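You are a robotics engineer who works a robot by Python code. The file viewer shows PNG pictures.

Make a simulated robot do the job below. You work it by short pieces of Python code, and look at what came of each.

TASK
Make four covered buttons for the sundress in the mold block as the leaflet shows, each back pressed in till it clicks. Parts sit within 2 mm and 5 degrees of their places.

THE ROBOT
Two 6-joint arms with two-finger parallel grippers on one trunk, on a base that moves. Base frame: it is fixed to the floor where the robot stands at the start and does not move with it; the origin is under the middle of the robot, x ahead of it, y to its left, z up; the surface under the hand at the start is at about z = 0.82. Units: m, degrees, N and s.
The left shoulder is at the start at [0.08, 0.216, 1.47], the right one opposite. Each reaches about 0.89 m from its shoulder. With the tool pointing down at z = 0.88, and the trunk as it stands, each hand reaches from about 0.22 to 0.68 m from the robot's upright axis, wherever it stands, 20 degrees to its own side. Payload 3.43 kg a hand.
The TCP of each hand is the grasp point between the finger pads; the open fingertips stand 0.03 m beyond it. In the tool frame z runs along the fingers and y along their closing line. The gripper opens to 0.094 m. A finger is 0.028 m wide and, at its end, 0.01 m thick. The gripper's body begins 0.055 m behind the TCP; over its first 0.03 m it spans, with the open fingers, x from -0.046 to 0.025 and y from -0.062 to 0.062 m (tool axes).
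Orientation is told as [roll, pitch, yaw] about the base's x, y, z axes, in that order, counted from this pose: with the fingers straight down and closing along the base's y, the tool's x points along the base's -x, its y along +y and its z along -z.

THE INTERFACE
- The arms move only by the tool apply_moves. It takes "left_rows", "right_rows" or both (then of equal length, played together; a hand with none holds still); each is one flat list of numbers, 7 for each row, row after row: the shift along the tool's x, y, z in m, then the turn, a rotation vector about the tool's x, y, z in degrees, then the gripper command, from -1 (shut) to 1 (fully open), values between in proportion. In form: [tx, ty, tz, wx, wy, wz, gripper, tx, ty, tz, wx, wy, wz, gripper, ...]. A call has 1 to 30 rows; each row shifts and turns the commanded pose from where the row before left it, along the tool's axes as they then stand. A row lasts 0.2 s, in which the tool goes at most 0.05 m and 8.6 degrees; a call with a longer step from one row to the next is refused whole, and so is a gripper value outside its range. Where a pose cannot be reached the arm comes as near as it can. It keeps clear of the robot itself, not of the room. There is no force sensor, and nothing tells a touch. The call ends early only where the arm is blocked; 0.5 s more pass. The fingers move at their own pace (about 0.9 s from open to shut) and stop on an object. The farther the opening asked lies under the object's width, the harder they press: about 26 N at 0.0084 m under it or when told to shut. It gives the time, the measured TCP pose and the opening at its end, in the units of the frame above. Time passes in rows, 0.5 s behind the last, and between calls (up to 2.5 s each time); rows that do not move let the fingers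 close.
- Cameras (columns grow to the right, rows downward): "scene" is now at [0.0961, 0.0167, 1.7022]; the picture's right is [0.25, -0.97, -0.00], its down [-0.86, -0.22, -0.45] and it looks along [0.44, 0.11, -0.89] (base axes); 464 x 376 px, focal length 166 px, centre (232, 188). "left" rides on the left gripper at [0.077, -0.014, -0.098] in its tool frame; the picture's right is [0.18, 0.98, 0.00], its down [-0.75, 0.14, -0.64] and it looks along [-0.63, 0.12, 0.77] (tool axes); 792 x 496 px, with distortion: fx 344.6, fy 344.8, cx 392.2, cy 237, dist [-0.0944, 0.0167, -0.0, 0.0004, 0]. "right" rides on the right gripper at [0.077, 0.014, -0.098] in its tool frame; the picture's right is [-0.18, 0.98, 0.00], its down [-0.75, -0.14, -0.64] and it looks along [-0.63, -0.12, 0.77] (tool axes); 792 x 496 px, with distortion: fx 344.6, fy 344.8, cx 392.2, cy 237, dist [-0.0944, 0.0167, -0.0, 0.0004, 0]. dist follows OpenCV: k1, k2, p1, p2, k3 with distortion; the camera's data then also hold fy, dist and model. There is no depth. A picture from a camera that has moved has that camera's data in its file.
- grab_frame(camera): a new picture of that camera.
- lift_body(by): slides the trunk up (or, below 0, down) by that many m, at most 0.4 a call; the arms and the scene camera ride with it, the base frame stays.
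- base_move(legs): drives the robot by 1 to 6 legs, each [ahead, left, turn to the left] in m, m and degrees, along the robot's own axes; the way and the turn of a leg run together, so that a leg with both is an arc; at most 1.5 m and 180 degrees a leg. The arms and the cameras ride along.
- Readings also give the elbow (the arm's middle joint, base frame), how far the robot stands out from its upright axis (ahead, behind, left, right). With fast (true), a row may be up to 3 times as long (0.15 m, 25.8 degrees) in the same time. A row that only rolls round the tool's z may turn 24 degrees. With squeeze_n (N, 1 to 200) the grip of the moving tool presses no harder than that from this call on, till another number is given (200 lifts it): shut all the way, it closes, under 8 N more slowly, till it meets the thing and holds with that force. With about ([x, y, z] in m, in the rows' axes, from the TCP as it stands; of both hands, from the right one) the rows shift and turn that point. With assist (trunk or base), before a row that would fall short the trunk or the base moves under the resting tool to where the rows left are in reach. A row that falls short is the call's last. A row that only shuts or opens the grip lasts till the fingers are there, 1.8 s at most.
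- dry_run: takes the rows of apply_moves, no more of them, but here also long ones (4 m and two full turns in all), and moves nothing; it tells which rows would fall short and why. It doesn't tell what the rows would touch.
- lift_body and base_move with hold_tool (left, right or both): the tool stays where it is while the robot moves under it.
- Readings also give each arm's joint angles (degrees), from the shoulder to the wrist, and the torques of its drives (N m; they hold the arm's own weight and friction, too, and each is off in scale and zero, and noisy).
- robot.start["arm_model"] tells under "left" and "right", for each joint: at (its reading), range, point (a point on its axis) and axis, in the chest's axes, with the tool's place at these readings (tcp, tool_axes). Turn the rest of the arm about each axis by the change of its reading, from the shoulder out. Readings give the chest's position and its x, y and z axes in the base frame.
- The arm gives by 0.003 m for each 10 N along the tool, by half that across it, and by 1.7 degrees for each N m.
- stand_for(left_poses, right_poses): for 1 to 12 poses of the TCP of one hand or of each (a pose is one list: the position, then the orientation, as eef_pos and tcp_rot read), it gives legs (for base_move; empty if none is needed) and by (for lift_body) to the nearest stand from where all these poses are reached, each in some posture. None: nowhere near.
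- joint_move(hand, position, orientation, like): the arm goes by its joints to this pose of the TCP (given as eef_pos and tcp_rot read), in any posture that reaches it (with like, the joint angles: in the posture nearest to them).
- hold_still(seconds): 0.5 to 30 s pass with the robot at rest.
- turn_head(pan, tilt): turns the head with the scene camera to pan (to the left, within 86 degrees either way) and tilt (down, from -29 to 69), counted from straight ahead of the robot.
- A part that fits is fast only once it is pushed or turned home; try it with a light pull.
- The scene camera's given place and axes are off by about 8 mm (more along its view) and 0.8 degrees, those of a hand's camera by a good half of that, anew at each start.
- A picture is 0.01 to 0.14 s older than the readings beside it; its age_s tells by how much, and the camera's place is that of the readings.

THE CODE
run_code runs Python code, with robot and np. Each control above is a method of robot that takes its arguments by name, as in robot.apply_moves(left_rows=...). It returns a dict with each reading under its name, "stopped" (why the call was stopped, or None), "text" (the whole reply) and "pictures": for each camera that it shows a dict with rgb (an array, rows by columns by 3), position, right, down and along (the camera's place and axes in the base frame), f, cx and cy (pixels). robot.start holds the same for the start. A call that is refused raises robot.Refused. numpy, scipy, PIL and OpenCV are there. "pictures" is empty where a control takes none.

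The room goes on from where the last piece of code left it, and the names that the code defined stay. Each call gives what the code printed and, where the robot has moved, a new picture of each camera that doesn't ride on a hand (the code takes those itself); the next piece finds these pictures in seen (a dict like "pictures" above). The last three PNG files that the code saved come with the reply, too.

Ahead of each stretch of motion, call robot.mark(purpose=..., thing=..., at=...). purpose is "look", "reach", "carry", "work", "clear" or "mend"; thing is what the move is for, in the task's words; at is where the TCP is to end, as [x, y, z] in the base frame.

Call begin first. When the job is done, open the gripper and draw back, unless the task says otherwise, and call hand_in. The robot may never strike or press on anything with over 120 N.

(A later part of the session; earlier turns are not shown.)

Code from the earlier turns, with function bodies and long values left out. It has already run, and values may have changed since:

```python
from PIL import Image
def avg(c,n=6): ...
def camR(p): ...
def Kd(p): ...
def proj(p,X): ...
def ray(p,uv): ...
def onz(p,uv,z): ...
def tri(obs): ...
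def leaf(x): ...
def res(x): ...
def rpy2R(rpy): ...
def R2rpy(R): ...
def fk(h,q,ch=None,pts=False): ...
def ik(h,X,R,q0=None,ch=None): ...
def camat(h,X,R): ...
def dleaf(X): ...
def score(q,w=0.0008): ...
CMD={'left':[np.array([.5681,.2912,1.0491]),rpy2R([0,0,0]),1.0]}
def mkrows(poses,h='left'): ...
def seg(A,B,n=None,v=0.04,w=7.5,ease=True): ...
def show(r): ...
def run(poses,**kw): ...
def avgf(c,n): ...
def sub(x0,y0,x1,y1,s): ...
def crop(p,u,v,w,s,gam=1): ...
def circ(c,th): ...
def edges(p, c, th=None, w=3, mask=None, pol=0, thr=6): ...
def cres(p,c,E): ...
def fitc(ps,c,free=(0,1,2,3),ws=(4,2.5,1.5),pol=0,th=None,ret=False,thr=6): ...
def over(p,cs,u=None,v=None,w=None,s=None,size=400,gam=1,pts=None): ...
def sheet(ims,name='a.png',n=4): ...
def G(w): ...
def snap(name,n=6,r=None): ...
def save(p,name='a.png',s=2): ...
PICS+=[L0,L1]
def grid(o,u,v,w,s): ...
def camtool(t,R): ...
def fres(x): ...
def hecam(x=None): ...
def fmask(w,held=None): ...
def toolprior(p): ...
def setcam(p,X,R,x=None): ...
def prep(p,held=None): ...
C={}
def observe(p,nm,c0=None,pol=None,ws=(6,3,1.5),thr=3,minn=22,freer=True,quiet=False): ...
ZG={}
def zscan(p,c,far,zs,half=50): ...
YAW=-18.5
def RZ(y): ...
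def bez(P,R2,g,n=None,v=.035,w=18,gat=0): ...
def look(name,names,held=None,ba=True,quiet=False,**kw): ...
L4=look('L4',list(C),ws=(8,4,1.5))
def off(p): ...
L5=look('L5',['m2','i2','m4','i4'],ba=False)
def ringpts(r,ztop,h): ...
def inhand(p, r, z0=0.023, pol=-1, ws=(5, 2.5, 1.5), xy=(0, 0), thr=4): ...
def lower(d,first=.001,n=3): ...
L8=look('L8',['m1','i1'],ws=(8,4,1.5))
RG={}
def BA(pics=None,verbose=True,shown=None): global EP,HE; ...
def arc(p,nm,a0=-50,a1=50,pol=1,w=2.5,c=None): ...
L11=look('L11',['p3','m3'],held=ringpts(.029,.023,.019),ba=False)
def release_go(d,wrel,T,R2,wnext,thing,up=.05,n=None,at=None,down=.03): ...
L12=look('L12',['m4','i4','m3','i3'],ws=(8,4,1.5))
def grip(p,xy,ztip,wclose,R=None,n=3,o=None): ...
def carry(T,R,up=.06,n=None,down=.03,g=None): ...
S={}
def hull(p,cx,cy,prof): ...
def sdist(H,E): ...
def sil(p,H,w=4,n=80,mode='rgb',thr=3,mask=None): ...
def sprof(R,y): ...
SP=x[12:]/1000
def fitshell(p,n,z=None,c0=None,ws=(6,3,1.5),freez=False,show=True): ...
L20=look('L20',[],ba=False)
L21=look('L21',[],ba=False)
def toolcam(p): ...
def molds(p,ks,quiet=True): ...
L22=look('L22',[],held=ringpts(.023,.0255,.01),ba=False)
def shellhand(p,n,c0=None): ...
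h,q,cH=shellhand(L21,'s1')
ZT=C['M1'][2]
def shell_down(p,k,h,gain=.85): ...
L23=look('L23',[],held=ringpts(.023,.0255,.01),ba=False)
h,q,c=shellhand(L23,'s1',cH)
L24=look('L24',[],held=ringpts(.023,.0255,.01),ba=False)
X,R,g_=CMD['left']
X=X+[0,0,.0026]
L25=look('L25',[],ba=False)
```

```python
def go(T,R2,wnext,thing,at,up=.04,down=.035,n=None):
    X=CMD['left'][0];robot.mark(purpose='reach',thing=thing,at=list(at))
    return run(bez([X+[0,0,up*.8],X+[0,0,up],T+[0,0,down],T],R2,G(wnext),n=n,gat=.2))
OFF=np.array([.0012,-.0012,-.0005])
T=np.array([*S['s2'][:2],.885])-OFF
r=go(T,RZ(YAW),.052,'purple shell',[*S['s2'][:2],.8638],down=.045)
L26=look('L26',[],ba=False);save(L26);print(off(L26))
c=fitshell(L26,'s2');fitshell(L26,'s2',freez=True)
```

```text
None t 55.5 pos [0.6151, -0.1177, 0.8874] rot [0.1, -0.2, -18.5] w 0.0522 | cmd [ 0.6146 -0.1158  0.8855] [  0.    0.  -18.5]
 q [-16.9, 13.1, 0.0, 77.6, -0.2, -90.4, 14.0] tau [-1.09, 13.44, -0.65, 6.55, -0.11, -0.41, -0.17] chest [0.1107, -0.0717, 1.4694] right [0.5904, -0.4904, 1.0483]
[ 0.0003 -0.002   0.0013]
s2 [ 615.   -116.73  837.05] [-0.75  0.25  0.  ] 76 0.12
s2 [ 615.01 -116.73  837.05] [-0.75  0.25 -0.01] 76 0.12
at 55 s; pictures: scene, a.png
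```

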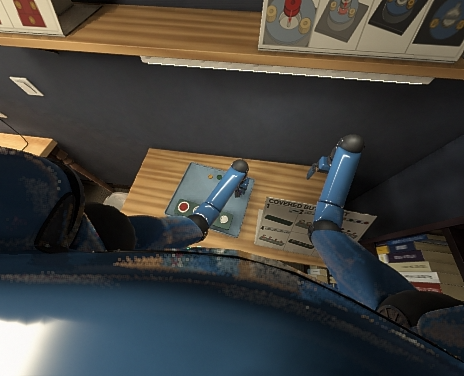

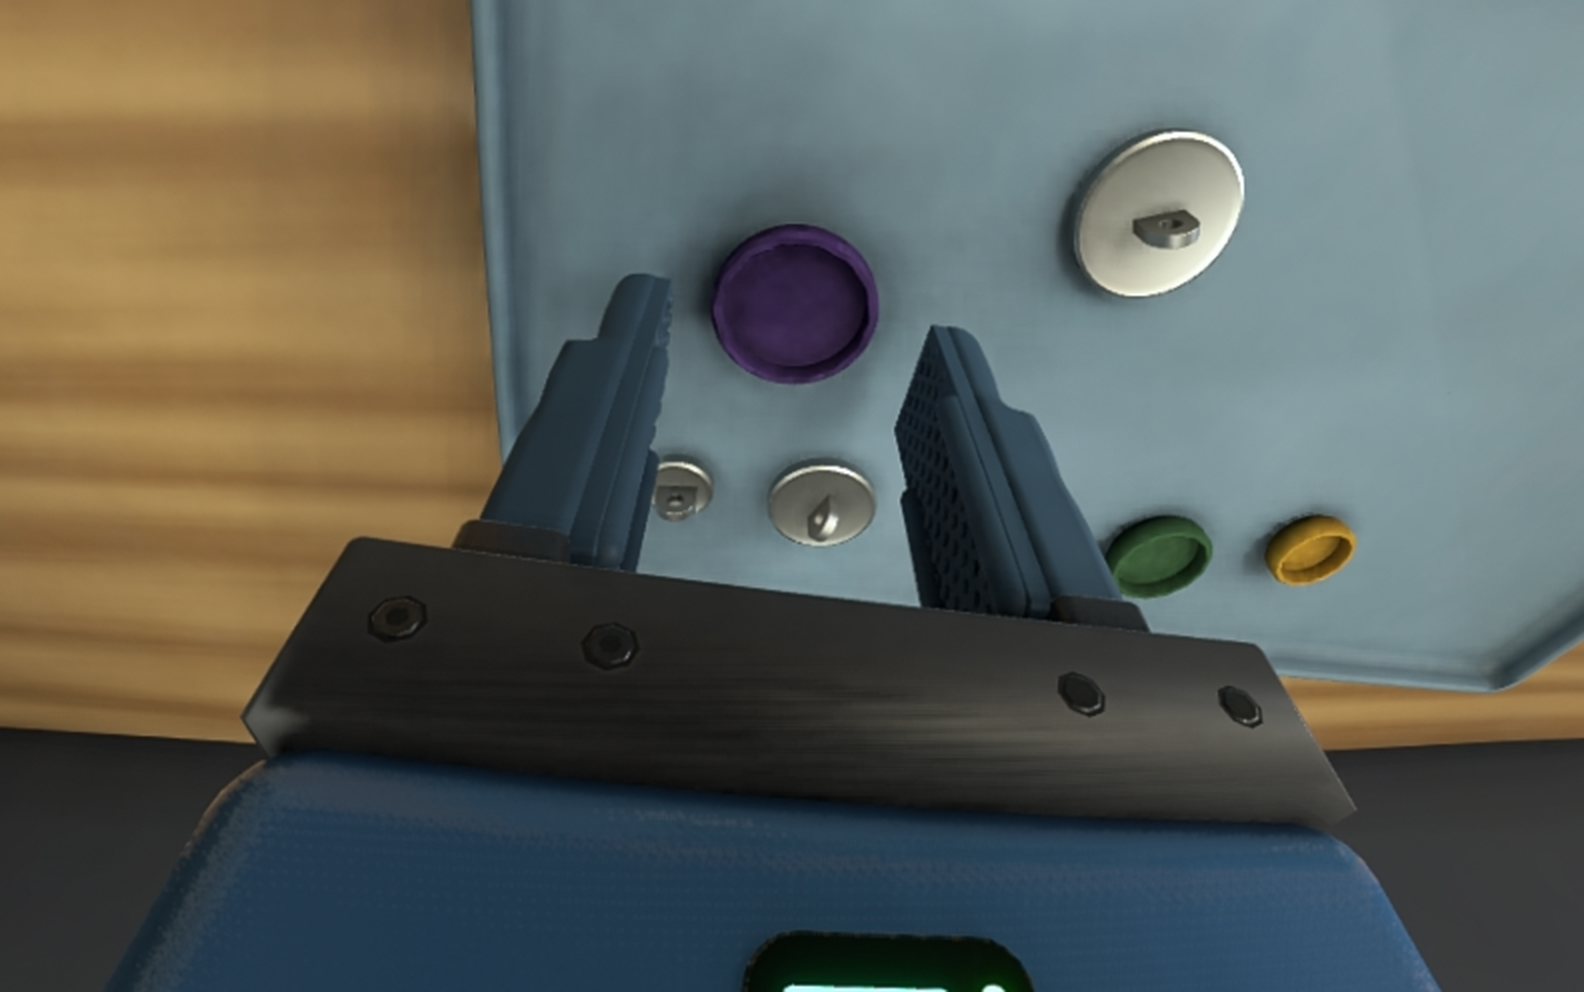

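```python
r=grip(L26,c[:2],.8335,.034,o=off(L26)+[0,.0002,-.0004])
assert abs(r['left_gripper_width']-.0393)<.0015
L27=look('L27',[],ba=False);h,q,cH=shellhand(L27,'s2')
assert -.028<cH[2]<-.024
robot.mark(purpose='carry',thing='purple shell',at=[*C['M2'][:2],.8925])
OFFP=np.array([.0004,-.001,.0002])
T=np.array([*C['I2'][:2],ZT+.0135])-RZ(YAW)@h-OFFP
r=carry(T,RZ(YAW),up=.075)
L28=look('L28',[],held=ringpts(.020,.026,.01),ba=False)
molds(L28,'34');observe(L28,'M1',pol=-1,ws=(3,1.5));BA(verbose=False);observe(L28,'M2',pol=-1,ws=(2,1.5),freer=False,minn=15);arc(L28,'I2',-40,40,w=1.5);BA();save(L28)
h,q,c=shellhand(L28,'s2',cH);print('shell',L28['X']+L28['R']@h,'mold',C['I2'],C['M2'])
```

```text
None t 57.5 pos [0.6154, -0.117, 0.8618] rot [0.2, -0.1, -18.5] w 0.0397 | cmd [ 0.6147 -0.1149  0.8626] [  0.    0.  -18.5]
 q [-16.8, 13.8, 0.0, 72.3, -0.2, -85.9, 13.9] tau [-0.85, 13.02, -0.98, 7.03, 0.06, -0.41, -0.11] chest [0.1105, -0.0716, 1.4694] right [0.5903, -0.4903, 1.0484]
s2 [  0.32   0.09 -24.84] [0.32 0.09 0.66] 55 0.13
None t 60.4 pos [0.5002, 0.0986, 0.8981] rot [0.2, -0.1, -18.5] w 0.0397 | cmd [0.4991 0.1005 0.8984] [  0.    0.  -18.5]
 q [11.5, -16.2, 0.0, 111.5, -0.1, -95.1, -14.4] tau [-1.43, 3.51, -0.93, 7.2, 0.05, -0.43, -0.04] chest [0.1106, -0.0717, 1.4694] right [0.5903, -0.4904, 1.0484]
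L28 M1 [0.525  0.1771 0.8603 0.0289] [-0.2 -0.4  0.  -0.1] 66 0.08
L28 M2 [0.4998 0.0994 0.8603 0.026 ] [-0. -0.  0.  0.] 28 0.06
arc I2 25 -0.08 0.17
HE [-3.23 -2.31 -0.33 -0.31  0.14 -0.22 -0.35  0.74] rms px [0.2  0.19 0.16 0.2 ] z {'M': 860.3, 'm': 846.3, 'p': 849.3}
M3[475.1  26.7 860.3  22.9]  I3[475.   26.7 860.3  17.5]  M4[453.1 -38.5 860.3  19.9]  I4[453.1 -38.4 860.3  14.5]  M1[525.1 177.5 860.3  29. ]  M2[499.8  99.4 860.3  26. ]  I2[499.8  99.5 860.3  20.5]
L28 [-0.08  0.08  0.4   0.04  0.04  0.01] vs cmd [ 0.5 -2.1  0.2] [ 0.15 -0.14  0.11]
s2 [  0.25   0.05 -24.59] [-0.06 -0.03  0.24] 55 0.13
shell [0.4999 0.0985 0.874 ] mold [0.4998 0.0995 0.8603 0.0205] [0.4998 0.0994 0.8603 0.026 ]
at 60 s; pictures: scene, a.png
```

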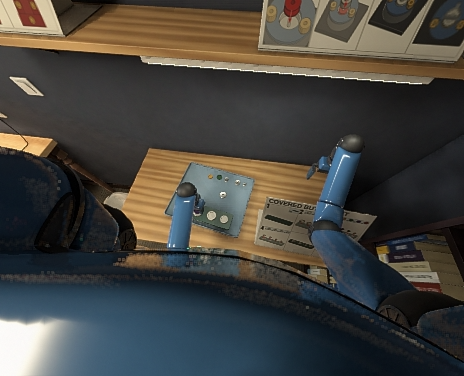

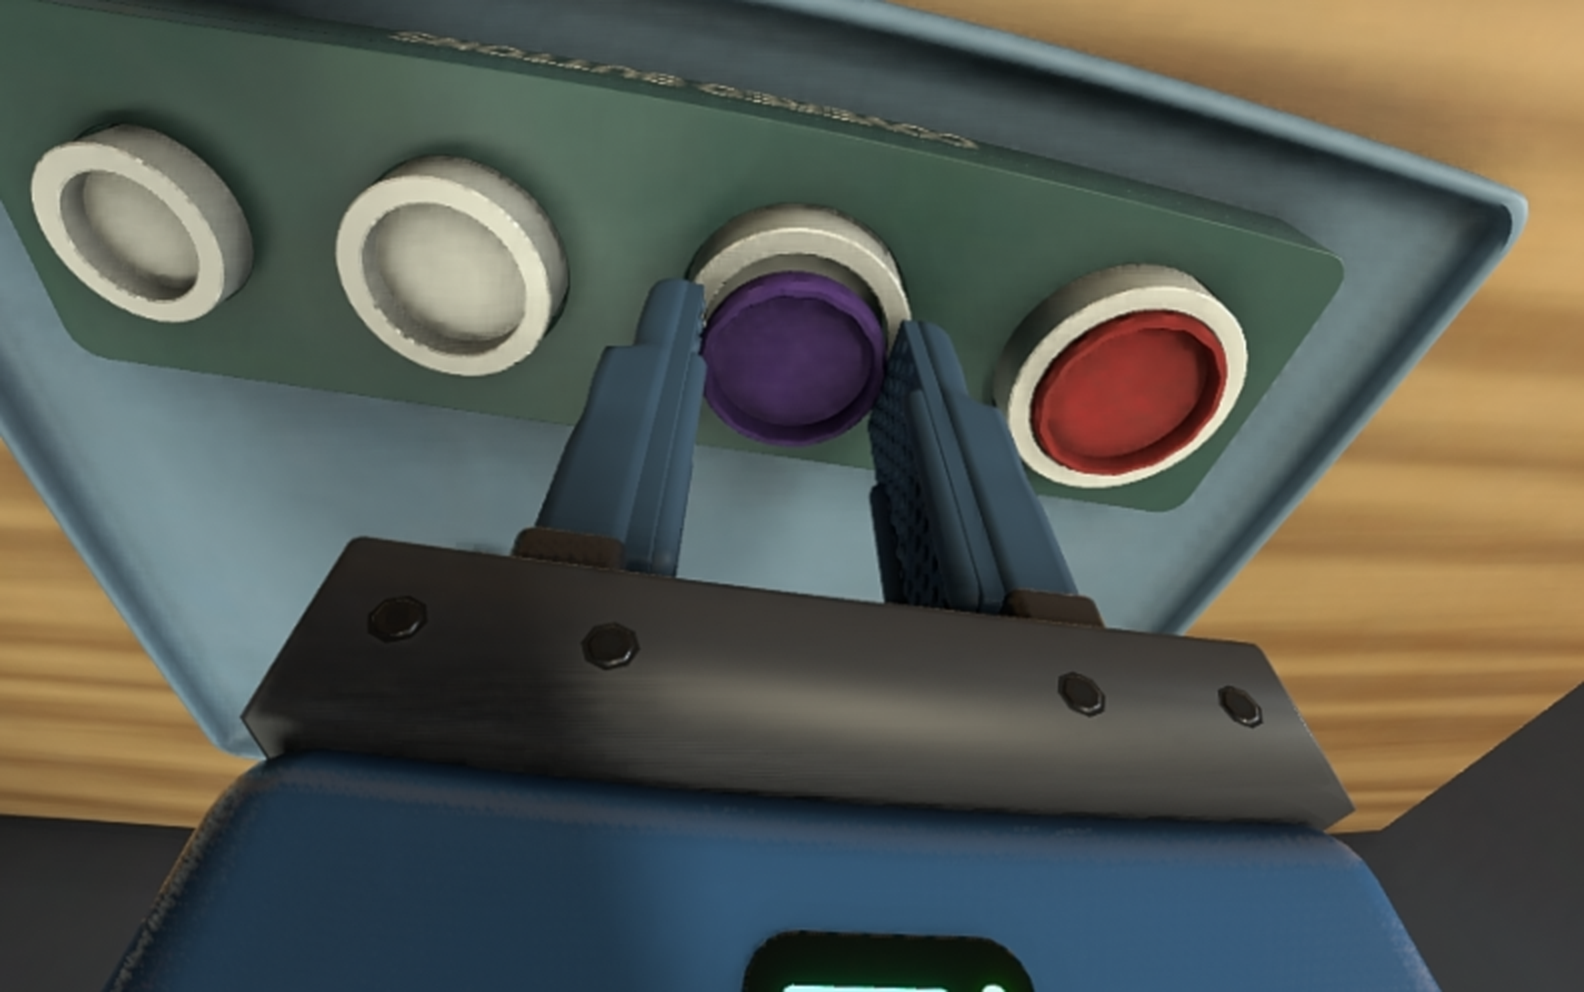

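```python
def shell_down(p,k,h,gain=.85):
    top=p['X']+p['R']@h;tgt=(C['I'+k][:2]+C['M'+k][:2])/2
    d=np.r_[(tgt-top[:2])*gain,C['M1'][2]+.0318-p['X'][2]];print('d',d*1000)
    return run(lower(d,first=.001,n=2))
r=shell_down(L28,'2',h)
L29=look('L29',[],held=ringpts(.020,.025,.01),ba=False)
molds(L29,'34');observe(L29,'M1',pol=-1,ws=(3,1.5));BA()
print('shell',L29['X']+L29['R']@h,'mold',C['I2'],L29['X'])
sheet([crop(p,396,180,80,5,.6) for p in (L28,L29)],'b.png',n=2)
```

```text
d [-0.036   0.8034 -6.5039]
None t 61.2 pos [0.5001, 0.0993, 0.8922] rot [0.1, -0.2, -18.4] w 0.0397 | cmd [0.499  0.1013 0.8919] [  0.    0.  -18.5]
 q [11.7, -16.1, 0.0, 110.2, -0.1, -94.0, -14.6] tau [-0.76, 3.57, -1.03, 6.88, 0.18, -0.41, -0.1] chest [0.1103, -0.0716, 1.4695] right [0.5902, -0.4903, 1.0485]
L29 M1 [0.5253 0.1777 0.8603 0.0291] [0.1 0.2 0.  0.1] 64 0.08
HE [-3.25 -2.32 -0.35 -0.32  0.15 -0.22 -0.35  0.75] rms px [0.19 0.16 0.19 0.18] z {'M': 860.3, 'm': 846.4, 'p': 849.3}
M3[475.1  26.7 860.3  22.9]  I3[475.   26.7 860.3  17.5]  M4[453.1 -38.5 860.3  19.9]  I4[453.1 -38.4 860.3  14.5]  M1[525.1 177.5 860.3  29. ]
L29 [-0.01 -0.14 -0.19  0.04  0.04 -0.04] vs cmd [ 0.7 -2.1 -0.1] [ 0.11 -0.12  0.11]
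shell [0.5001 0.0993 0.8672] mold [0.4998 0.0995 0.8603 0.0205] [0.4998 0.0993 0.8917]
at 61 s; pictures: scene, b.png
```

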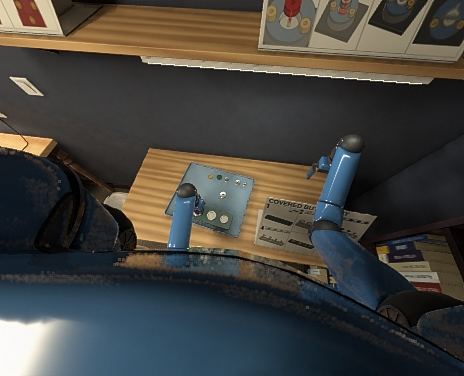

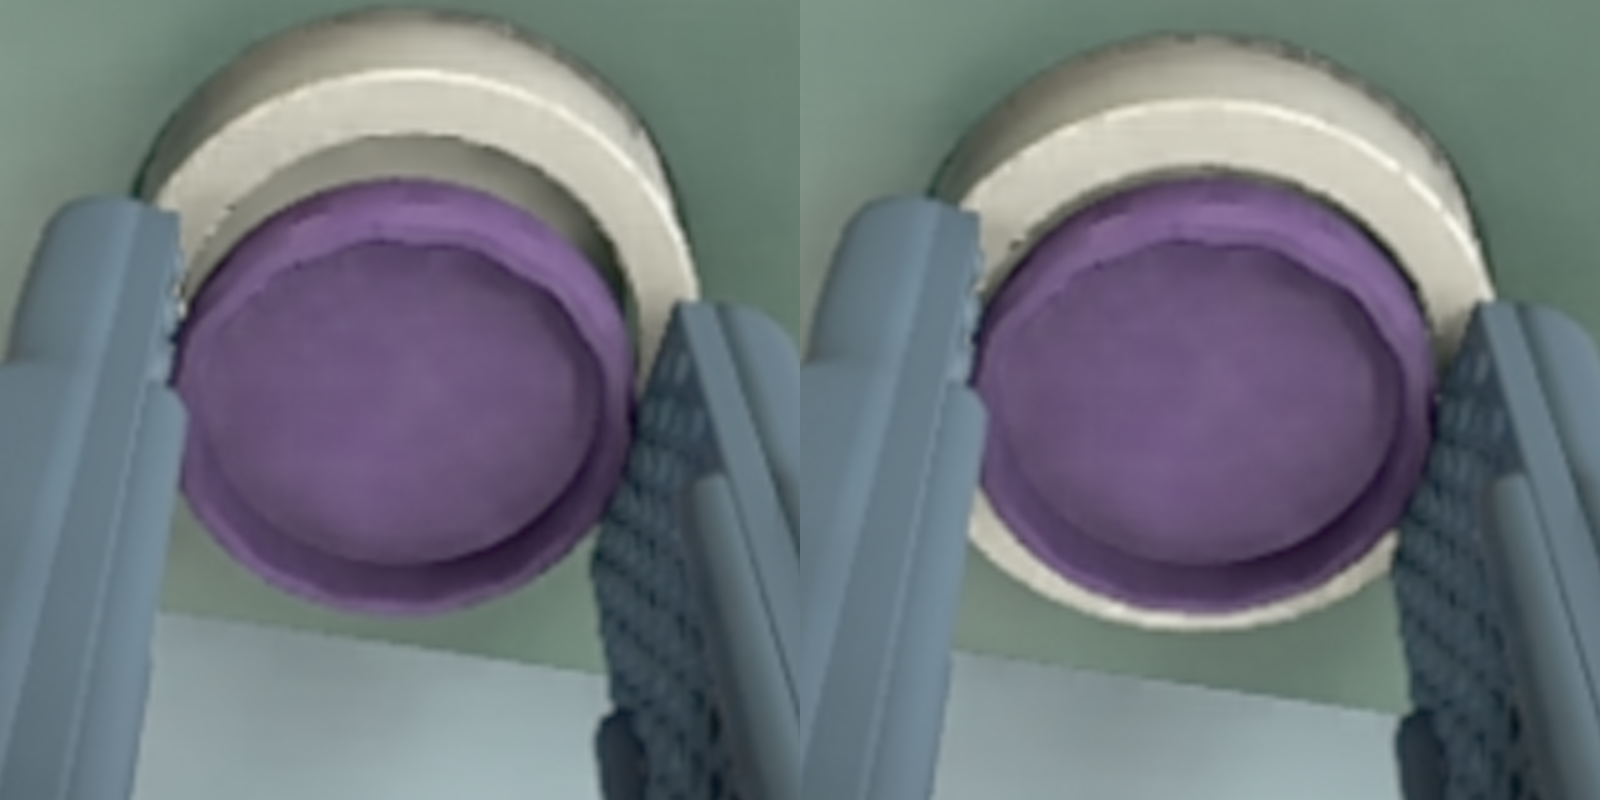

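```python
X,R,g_=CMD['left']
robot.mark(purpose='clear',thing='purple shell',at=list(X+[0,0,.02]))
r=run([(X+[0,0,.0003],R,G(.050)),(X+[0,0,.0003],R,G(.050))])
L30=look('L30',[],ba=False)
molds(L30,'34');observe(L30,'M1',pol=-1,ws=(3,1.5));observe(L30,'M2',pol=-1,ws=(2,1.5));BA()
sheet([crop(p,396,180,80,5,.6) for p in (L29,L30)],'b.png',n=2)
B={}
for n,obs,r_ in [('b1',[(L12,(191,178)),(L26,(580,107))],.0195),('b2',[(L20,(97,208)),(L26,(411,252))],.0165),('b3',[(L8,(30,109)),(L4,(116,275)),(L20,(218,225))],.0135),('b4',[(L20,(26,199)),(L26,(339,243)),(L12,(84,279))],.0105)]:
    X,e=tri(obs);B[n]=np.r_[X,r_];print(n,X,e)
ims=[]
for p,n in [(L12,'b1'),(L26,'b1'),(L21,'b1'),(L11,'b1'),(L20,'b2'),(L26,'b2'),(L21,'b2'),(L4,'b2'),(L8,'b3'),(L4,'b3'),(L5,'b3'),(L20,'b3'),(L20,'b4'),(L26,'b4'),(L12,'b4'),(L11,'b4')]:
    ims.append(over(p,[B[n]],gam=.8))
sheet(ims)
```

```text
None t 62.3 pos [0.5004, 0.0992, 0.8921] rot [0.0, -0.3, -18.4] w 0.0504 | cmd [0.499  0.1013 0.8922] [  0.    0.  -18.5]
 q [11.8, -16.0, 0.0, 110.1, 0.0, -94.0, -14.7] tau [-1.67, 2.67, -1.13, 6.42, 0.01, -0.47, -0.15] chest [0.1101, -0.0717, 1.4694] right [0.5899, -0.4904, 1.0485]
L30 M1 [0.5253 0.177  0.8603 0.0291] [ 0.2 -0.5  0.   0.1] 59 0.09
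L30 M2 [0.499  0.0985 0.8603 0.0261] [-0.8 -0.9  0.   0.1] 64 0.11
HE [-3.31 -2.34 -0.37 -0.32  0.17 -0.22 -0.35  0.74] rms px [0.18 0.19 0.18 0.51] z {'M': 860.3, 'm': 846.3, 'p': 849.3}
M3[475.1  26.6 860.3  22.9]  I3[475.1  26.7 860.3  17.5]  M4[453.2 -38.6 860.3  19.9]  I4[453.2 -38.5 860.3  14.5]  M1[525.2 177.5 860.3  29. ]  M2[499.8  99.4 860.3  26. ]
L30 [ 0.26  0.62 -0.12  0.01  0.06 -0.13] vs cmd [ 1.3 -2.2 -0.4] [-0.04 -0.11 -0.02]
b1 [ 0.6027 -0.0308  0.8314] [array([-0.2, -0.7]), array([0. , 0.9])]
b2 [ 0.6817 -0.1166  0.8311] [array([ 0.1, -0.6]), array([-0.1,  0.5])]
b3 [ 0.7046 -0.0499  0.8306] [array([ 0.4, -0.2]), array([-0.1,  0.1]), array([-0.2,  0. ])]
b4 [ 0.6693 -0.1585  0.8303] [array([ 0.8, -0.6]), array([0. , 0.7]), array([-0.6, -0. ])]
at 62 s; pictures: scene, b.png, a.png
```

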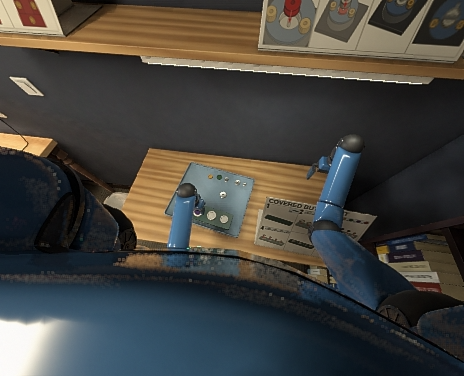

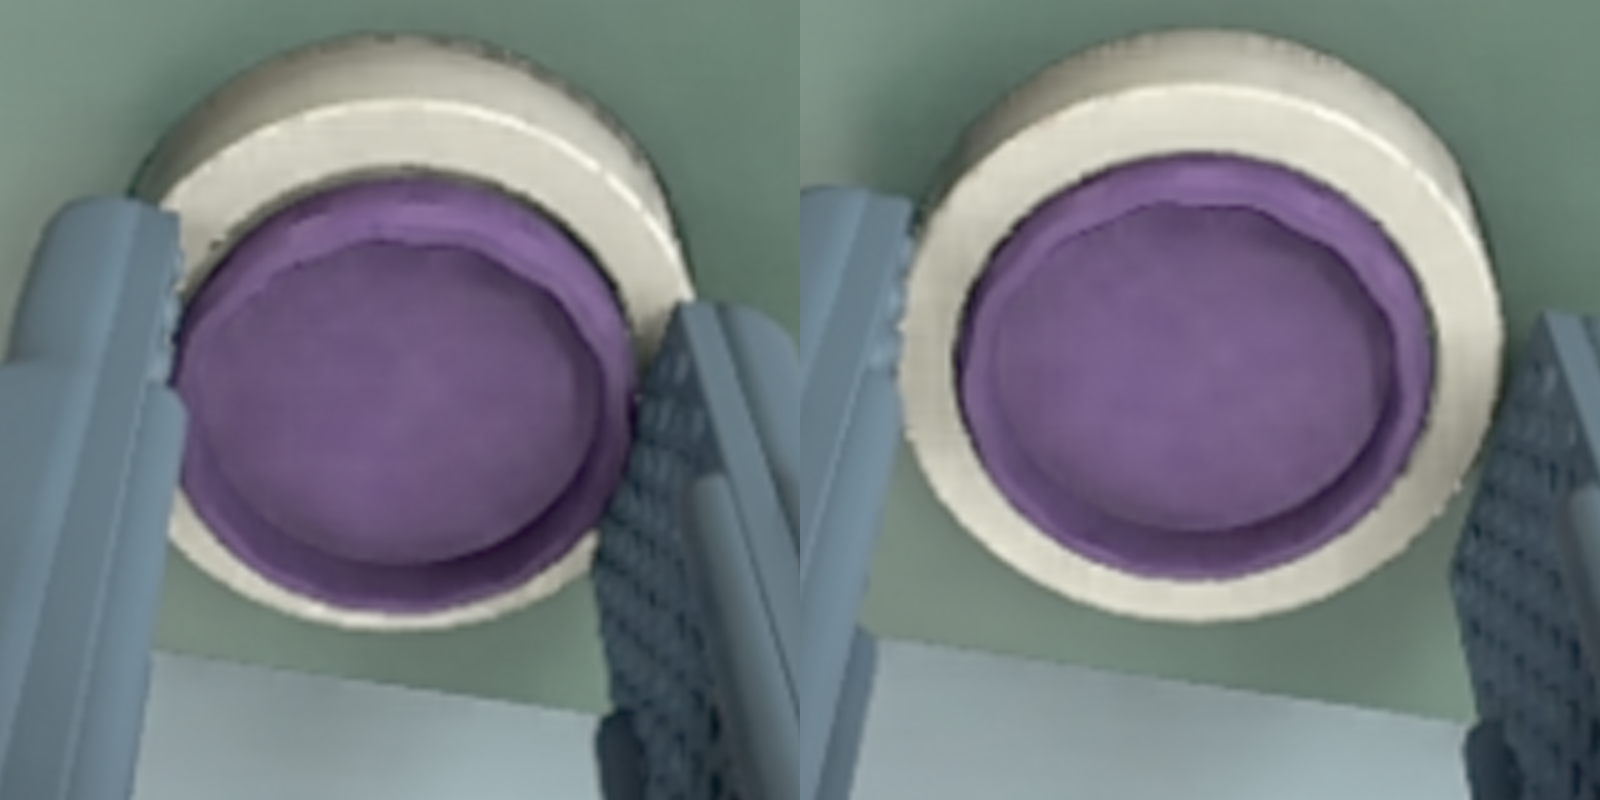

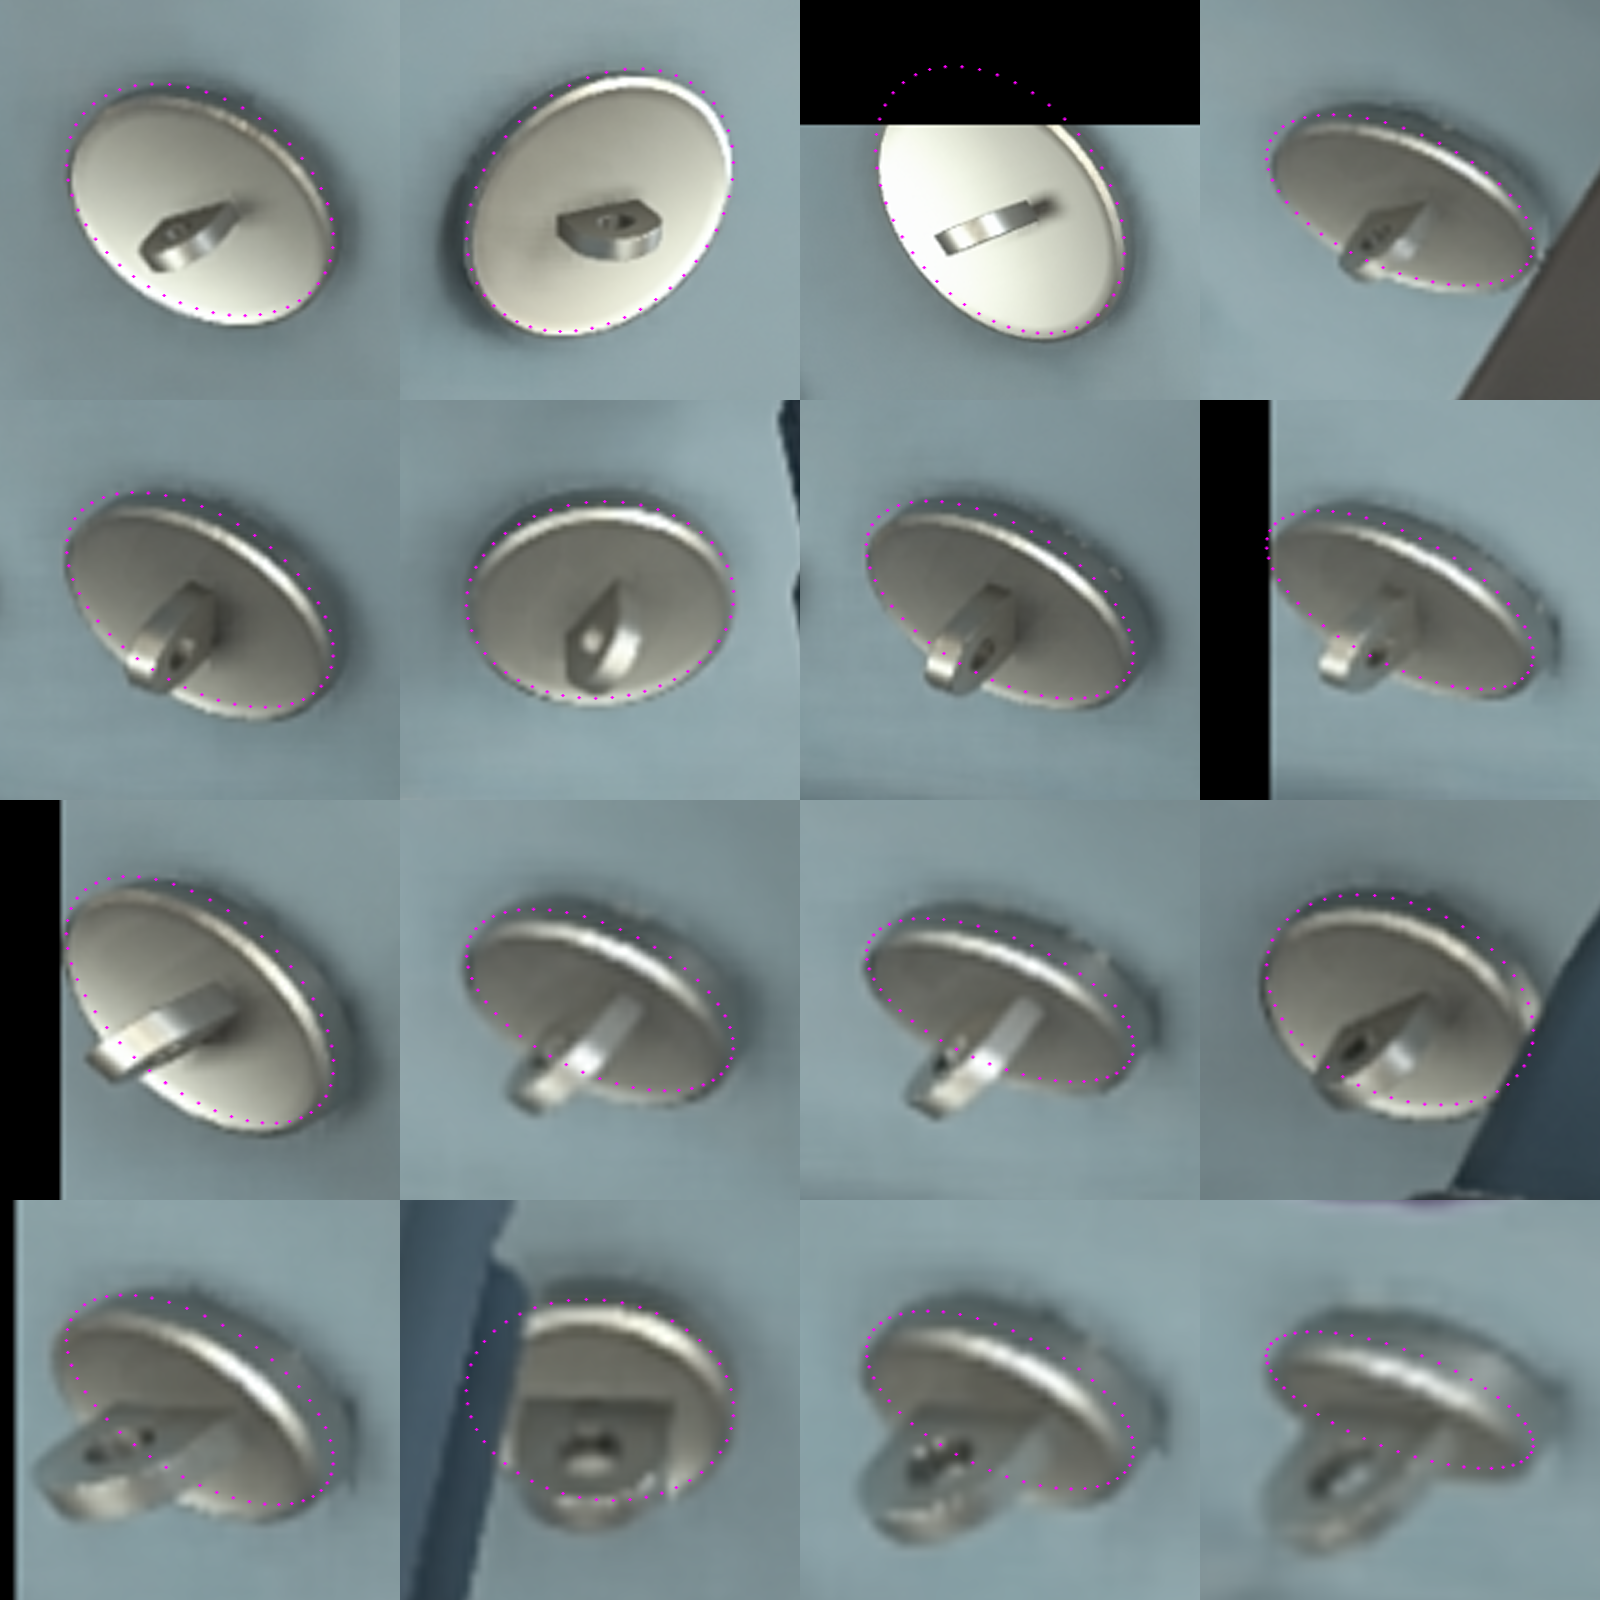

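```python
GEN={}
def renew(k,keep=()):
    GEN[k]=GEN.get(k,0)+1
    for a in 'MI':
        n=a+k;o=f'{n}_{GEN[k]}';C[o]=C[n].copy();ZG[o]=ZG[n];RG[o]=RG[n]
        for p in PICS:
            if n in p['E'] and not any(p is q for q in keep): p['E'][o]=p['E'].pop(n)
renew('2',[L30]);BA()
OFF=np.array([.0008,-.0016,0])
T=np.array([*S['s3'][:2],.886])-OFF
r=go(T,RZ(40),.045,'green shell',[*S['s3'][:2],.864],down=.04)
L31=look('L31',[],ba=False);save(L31);print(off(L31))
c=fitshell(L31,'s3');fitshell(L31,'s3',freez=True);fitshell(L31,'s4')
```

```text
HE [-3.26 -2.33 -0.35 -0.32  0.15 -0.22 -0.35  0.74] rms px [0.16 0.18 0.18 0.18] z {'M': 860.3, 'm': 846.4, 'p': 849.3}
M3[475.1  26.6 860.3  22.9]  I3[475.   26.7 860.3  17.5]  M4[453.2 -38.5 860.3  19.9]  I4[453.1 -38.5 860.3  14.5]  M1[525.1 177.4 860.3  29. ]  M2[498.9  99.1 860.3  26. ]
L30 [-0.01  0.53 -0.23  0.03  0.04 -0.02] vs cmd [ 1.  -2.3 -0.5] [-0.02 -0.13  0.09]
None t 65.2 pos [0.7196, -0.0071, 0.8849] rot [0.0, -0.3, 40.1] w 0.0452 | cmd [ 0.72   -0.0065  0.886 ] [ 0.  0. 40.]
 q [0.8, 23.0, 0.0, 63.0, -0.2, -85.7, 54.6] tau [-1.62, 15.01, -0.98, 7.61, 0.01, -0.45, -0.09] chest [0.1107, -0.0718, 1.4694] right [0.5904, -0.4904, 1.0483]
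[-0.0001 -0.001  -0.0003]
s3 [719.77  -7.6  837.05] [-1.03  0.45  0.  ] 77 0.14
s3 [719.92  -7.4  836.52] [-0.88  0.66 -0.53] 77 0.1
s4 [723.94  46.37 837.05] [-1.32  0.06  0.  ] 24 0.32
at 65 s; pictures: scene, a.png
```

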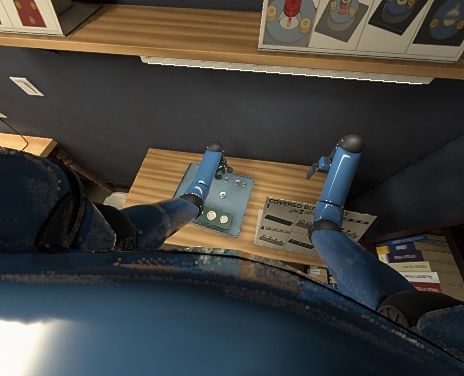

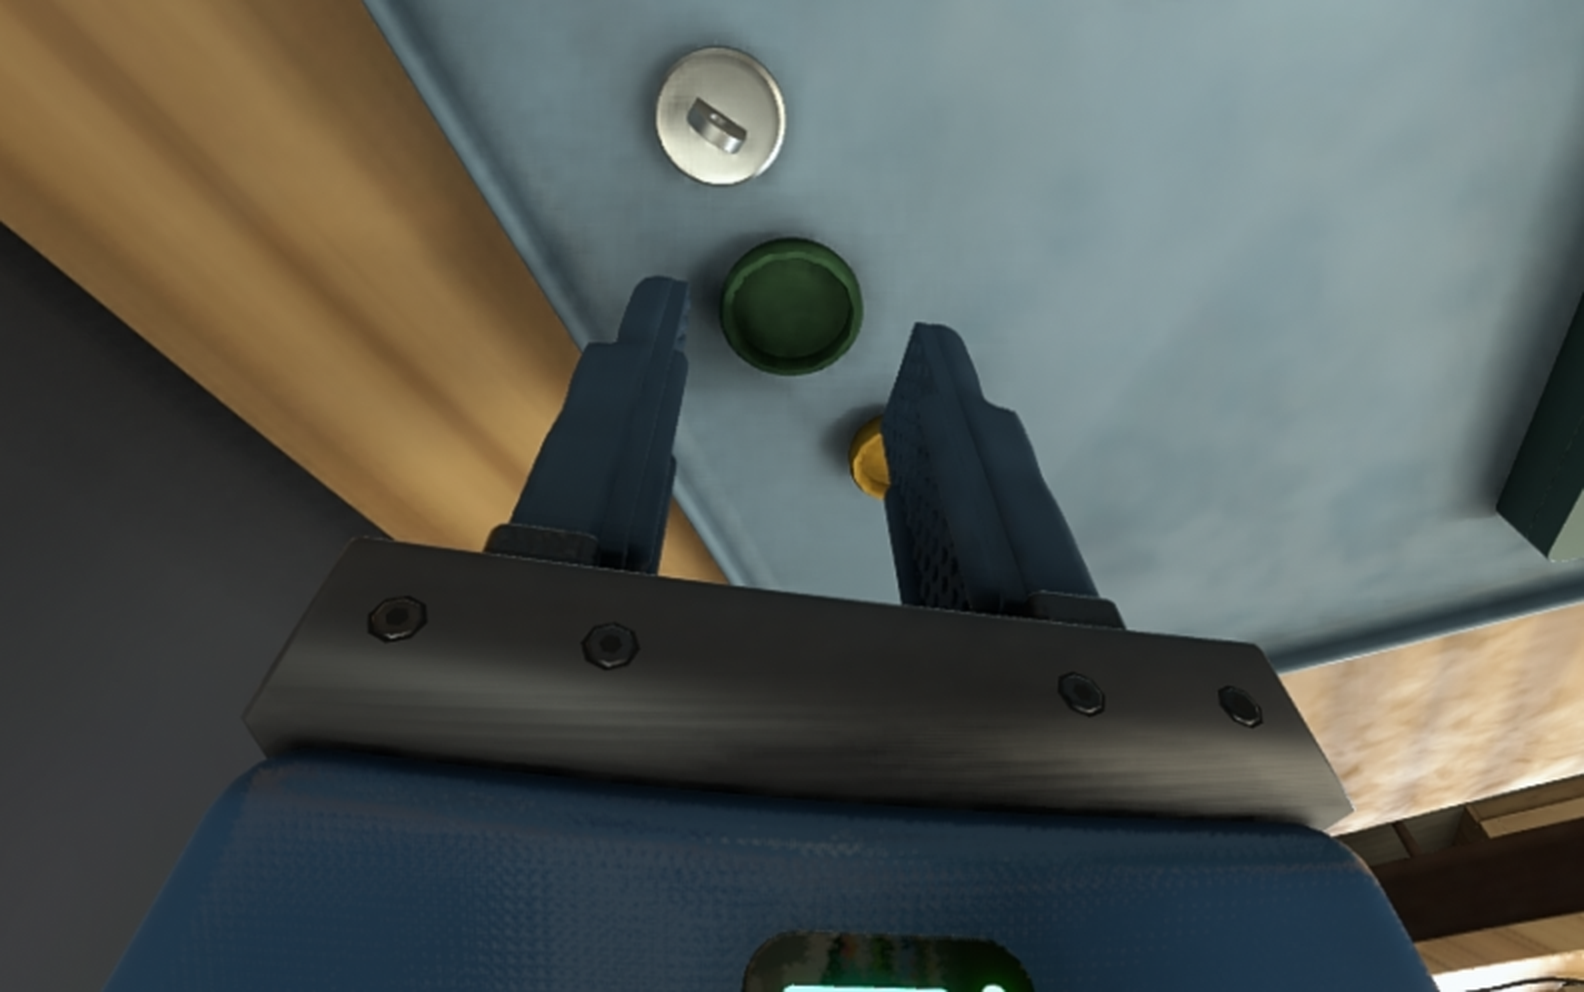

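```python
Rw=RZ(40)
fp=np.array([np.r_[c[:2],.862]+Rw@np.array([x,y,.03]) for x in (-.014,.014) for y in (-.0235,-.0335,.0235,.0335)])
im=over(L31,[c],u=340,v=160,w=130,size=1000,pts=fp);Image.fromarray(im).save('a.png')
```

```text
at 65 s; pictures: a.png
```

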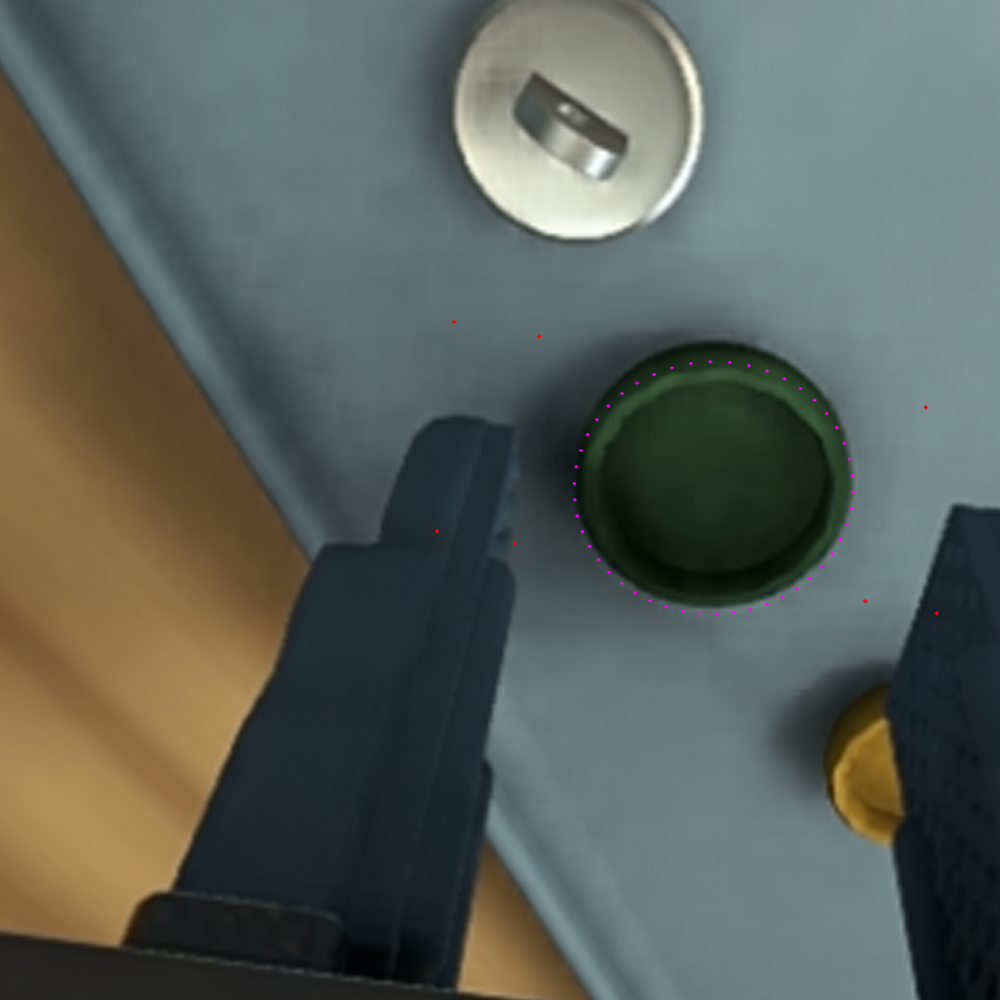

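```python
r=grip(L31,c[:2],.8335,.028,o=off(L31)*[1,1,0]+[0,0,-.0003])
assert abs(r['left_gripper_width']-.0333)<.0015
L32=look('L32',[],ba=False);h,q,cH=shellhand(L32,'s3')
assert -.028<cH[2]<-.024
robot.mark(purpose='carry',thing='green shell',at=[*C['M3'][:2],.8925])
OFFP=np.array([.0002,-.0012,0])
T=np.array([*C['I3'][:2],ZT+.0135])-RZ(40)@h-OFFP
r=carry(T,RZ(40),up=.075)
L33=look('L33',[],held=ringpts(.017,.026,.01),ba=False)
molds(L33,'4',False);observe(L33,'M1',pol=-1,ws=(5,3,1.5));observe(L33,'M2',pol=-1,ws=(5,3,1.5));BA();save(L33)
```

```text
None t 66.8 pos [0.7195, -0.0084, 0.8633] rot [-0.2, -0.3, 40.0] w 0.0328 | cmd [ 0.7199 -0.0066  0.8638] [ 0.  0. 40.]
 q [0.8, 24.0, 0.0, 57.3, -0.2, -81.0, 54.6] tau [-1.6, 15.39, -1.04, 6.86, 0.05, -0.34, -0.1] chest [0.1105, -0.0716, 1.4694] right [0.5903, -0.4903, 1.0484]
s3 [  0.85   0.29 -26.33] [ 0.85  0.29 -0.83] 49 0.2
None t 69.9 pos [0.475, 0.0254, 0.8993] rot [-0.2, -0.3, 40.0] w 0.0328 | cmd [0.4744 0.0271 0.9001] [ 0.  0. 40.]
 q [-6.3, -17.4, 0.0, 112.5, -0.2, -94.9, 61.7] tau [-2.02, 3.24, -0.94, 6.99, 0.08, -0.42, -0.07] chest [0.1107, -0.0717, 1.4694] right [0.5904, -0.4904, 1.0483]
L33 M4 [ 0.4529 -0.0388  0.8603  0.0201] [-0.3 -0.3  0.   0.2] 46 0.14
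L33 I4 [ 0.453  -0.0389  0.8603  0.0146] [-0.1 -0.4  0.   0.1] 38 0.16
HE [-3.3  -2.32 -0.27 -0.32  0.15 -0.22 -0.36  0.72] rms px [0.18 0.18 0.18 0.24] z {'M': 860.3, 'm': 846.3, 'p': 849.3}
M4[453.2 -38.6 860.3  19.9]  I4[453.2 -38.5 860.3  14.5]
L33 [ 0.23  0.15 -0.41  0.02 -0.01  0.01] vs cmd [ 1.  -2.3 -1.3] [ 0.12 -0.27 -0.01]
at 70 s; pictures: scene, a.png
```

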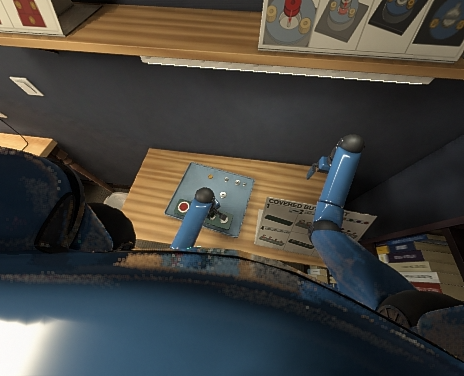

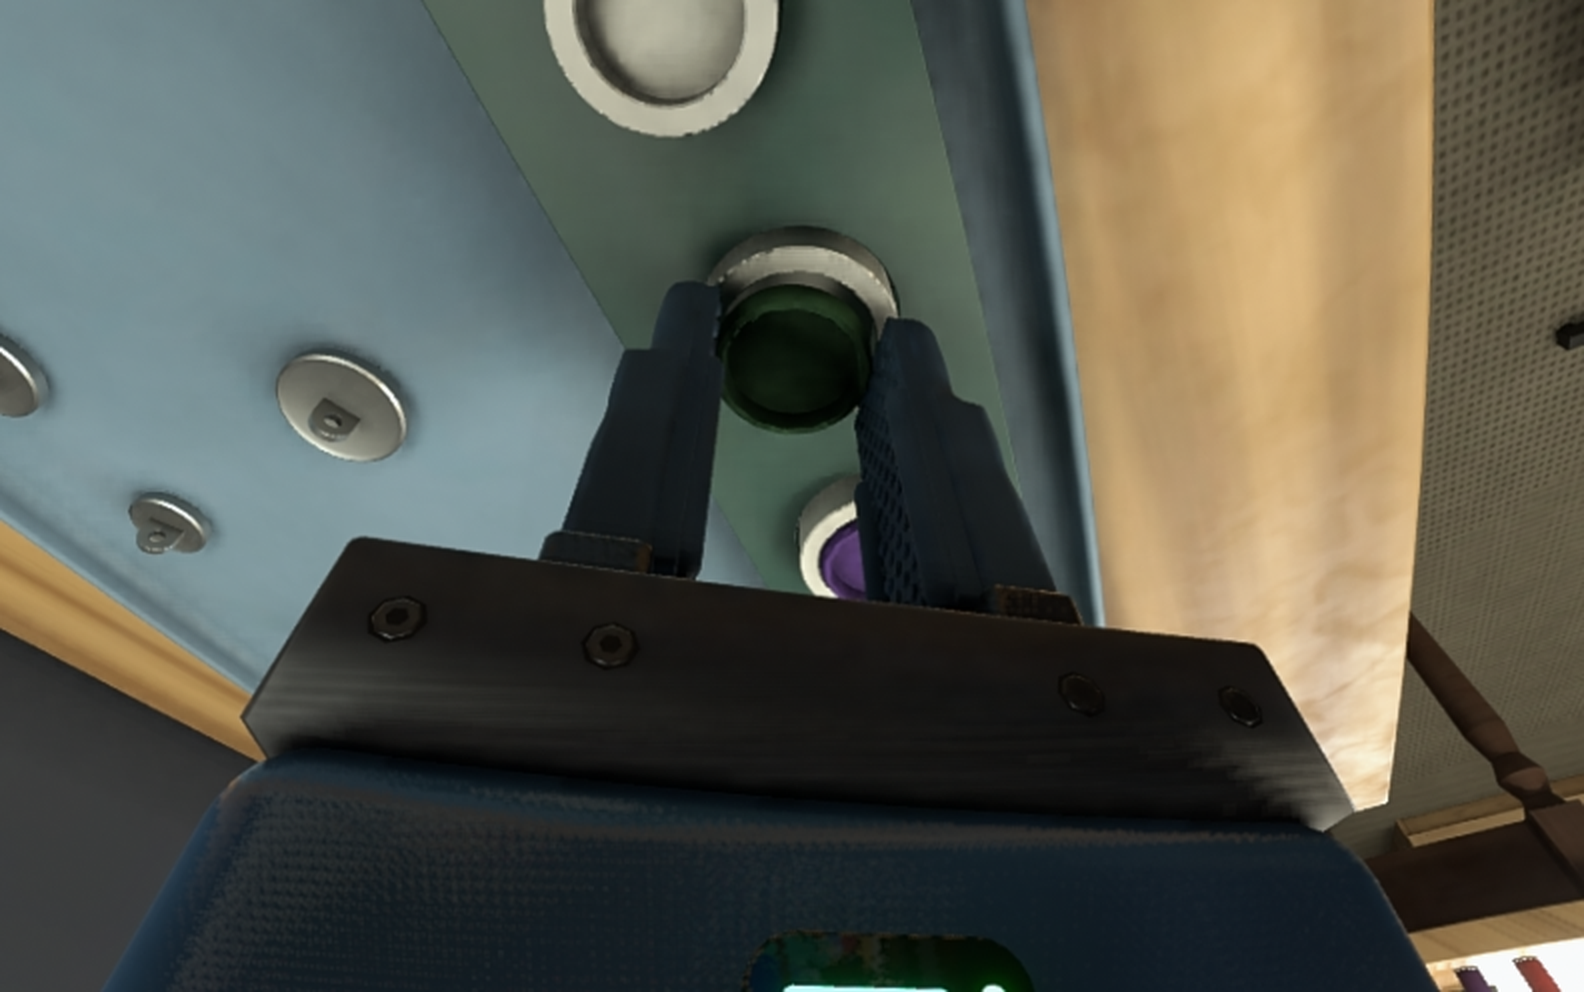

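```python
arc(L33,'I3',-55,55,w=3);arc(L33,'M3',-55,55,pol=-1,w=2.5);BA()
h,q,c=shellhand(L33,'s3',cH);print('shell',L33['X']+L33['R']@h,'mold',C['I3'],C['M3'])
sheet([over(q,[[c[0],c[1],z-SP[5]+c[2],r_] for r_,z in sprof(c[3],SP)],size=800,gam=.5),over(L33,[C['M3'],C['I3'],C['p3']],size=800,gam=.6),over(L33,[C['M2'],C['I2']],size=800,gam=.6),over(L33,[C['M4'],C['I4']],size=800,gam=.6)],'b.png',n=2)
```

```text
arc I3 23 -0.1 0.84
arc M3 21 -0.1 0.43
HE [-3.3  -2.33 -0.26 -0.32  0.15 -0.22 -0.36  0.72] rms px [0.18 0.18 0.18 0.23] z {'M': 860.2, 'm': 846.3, 'p': 849.2}
M4[453.2 -38.5 860.2  19.9]  I4[453.2 -38.5 860.2  14.5]  I3[475.1  26.7 860.2  17.5]  M3[475.1  26.6 860.2  22.9]
L33 [ 0.17  0.14 -0.22  0.03 -0.01  0.02] vs cmd [ 1.  -2.3 -1.1] [ 0.13 -0.27  0.  ]
s3 [  0.99   0.29 -26.52] [ 0.14 -0.   -0.19] 47 0.24
shell [0.476  0.0257 0.8724] mold [0.4751 0.0267 0.8602 0.0175] [0.4751 0.0266 0.8602 0.0229]
at 70 s; pictures: b.png
```

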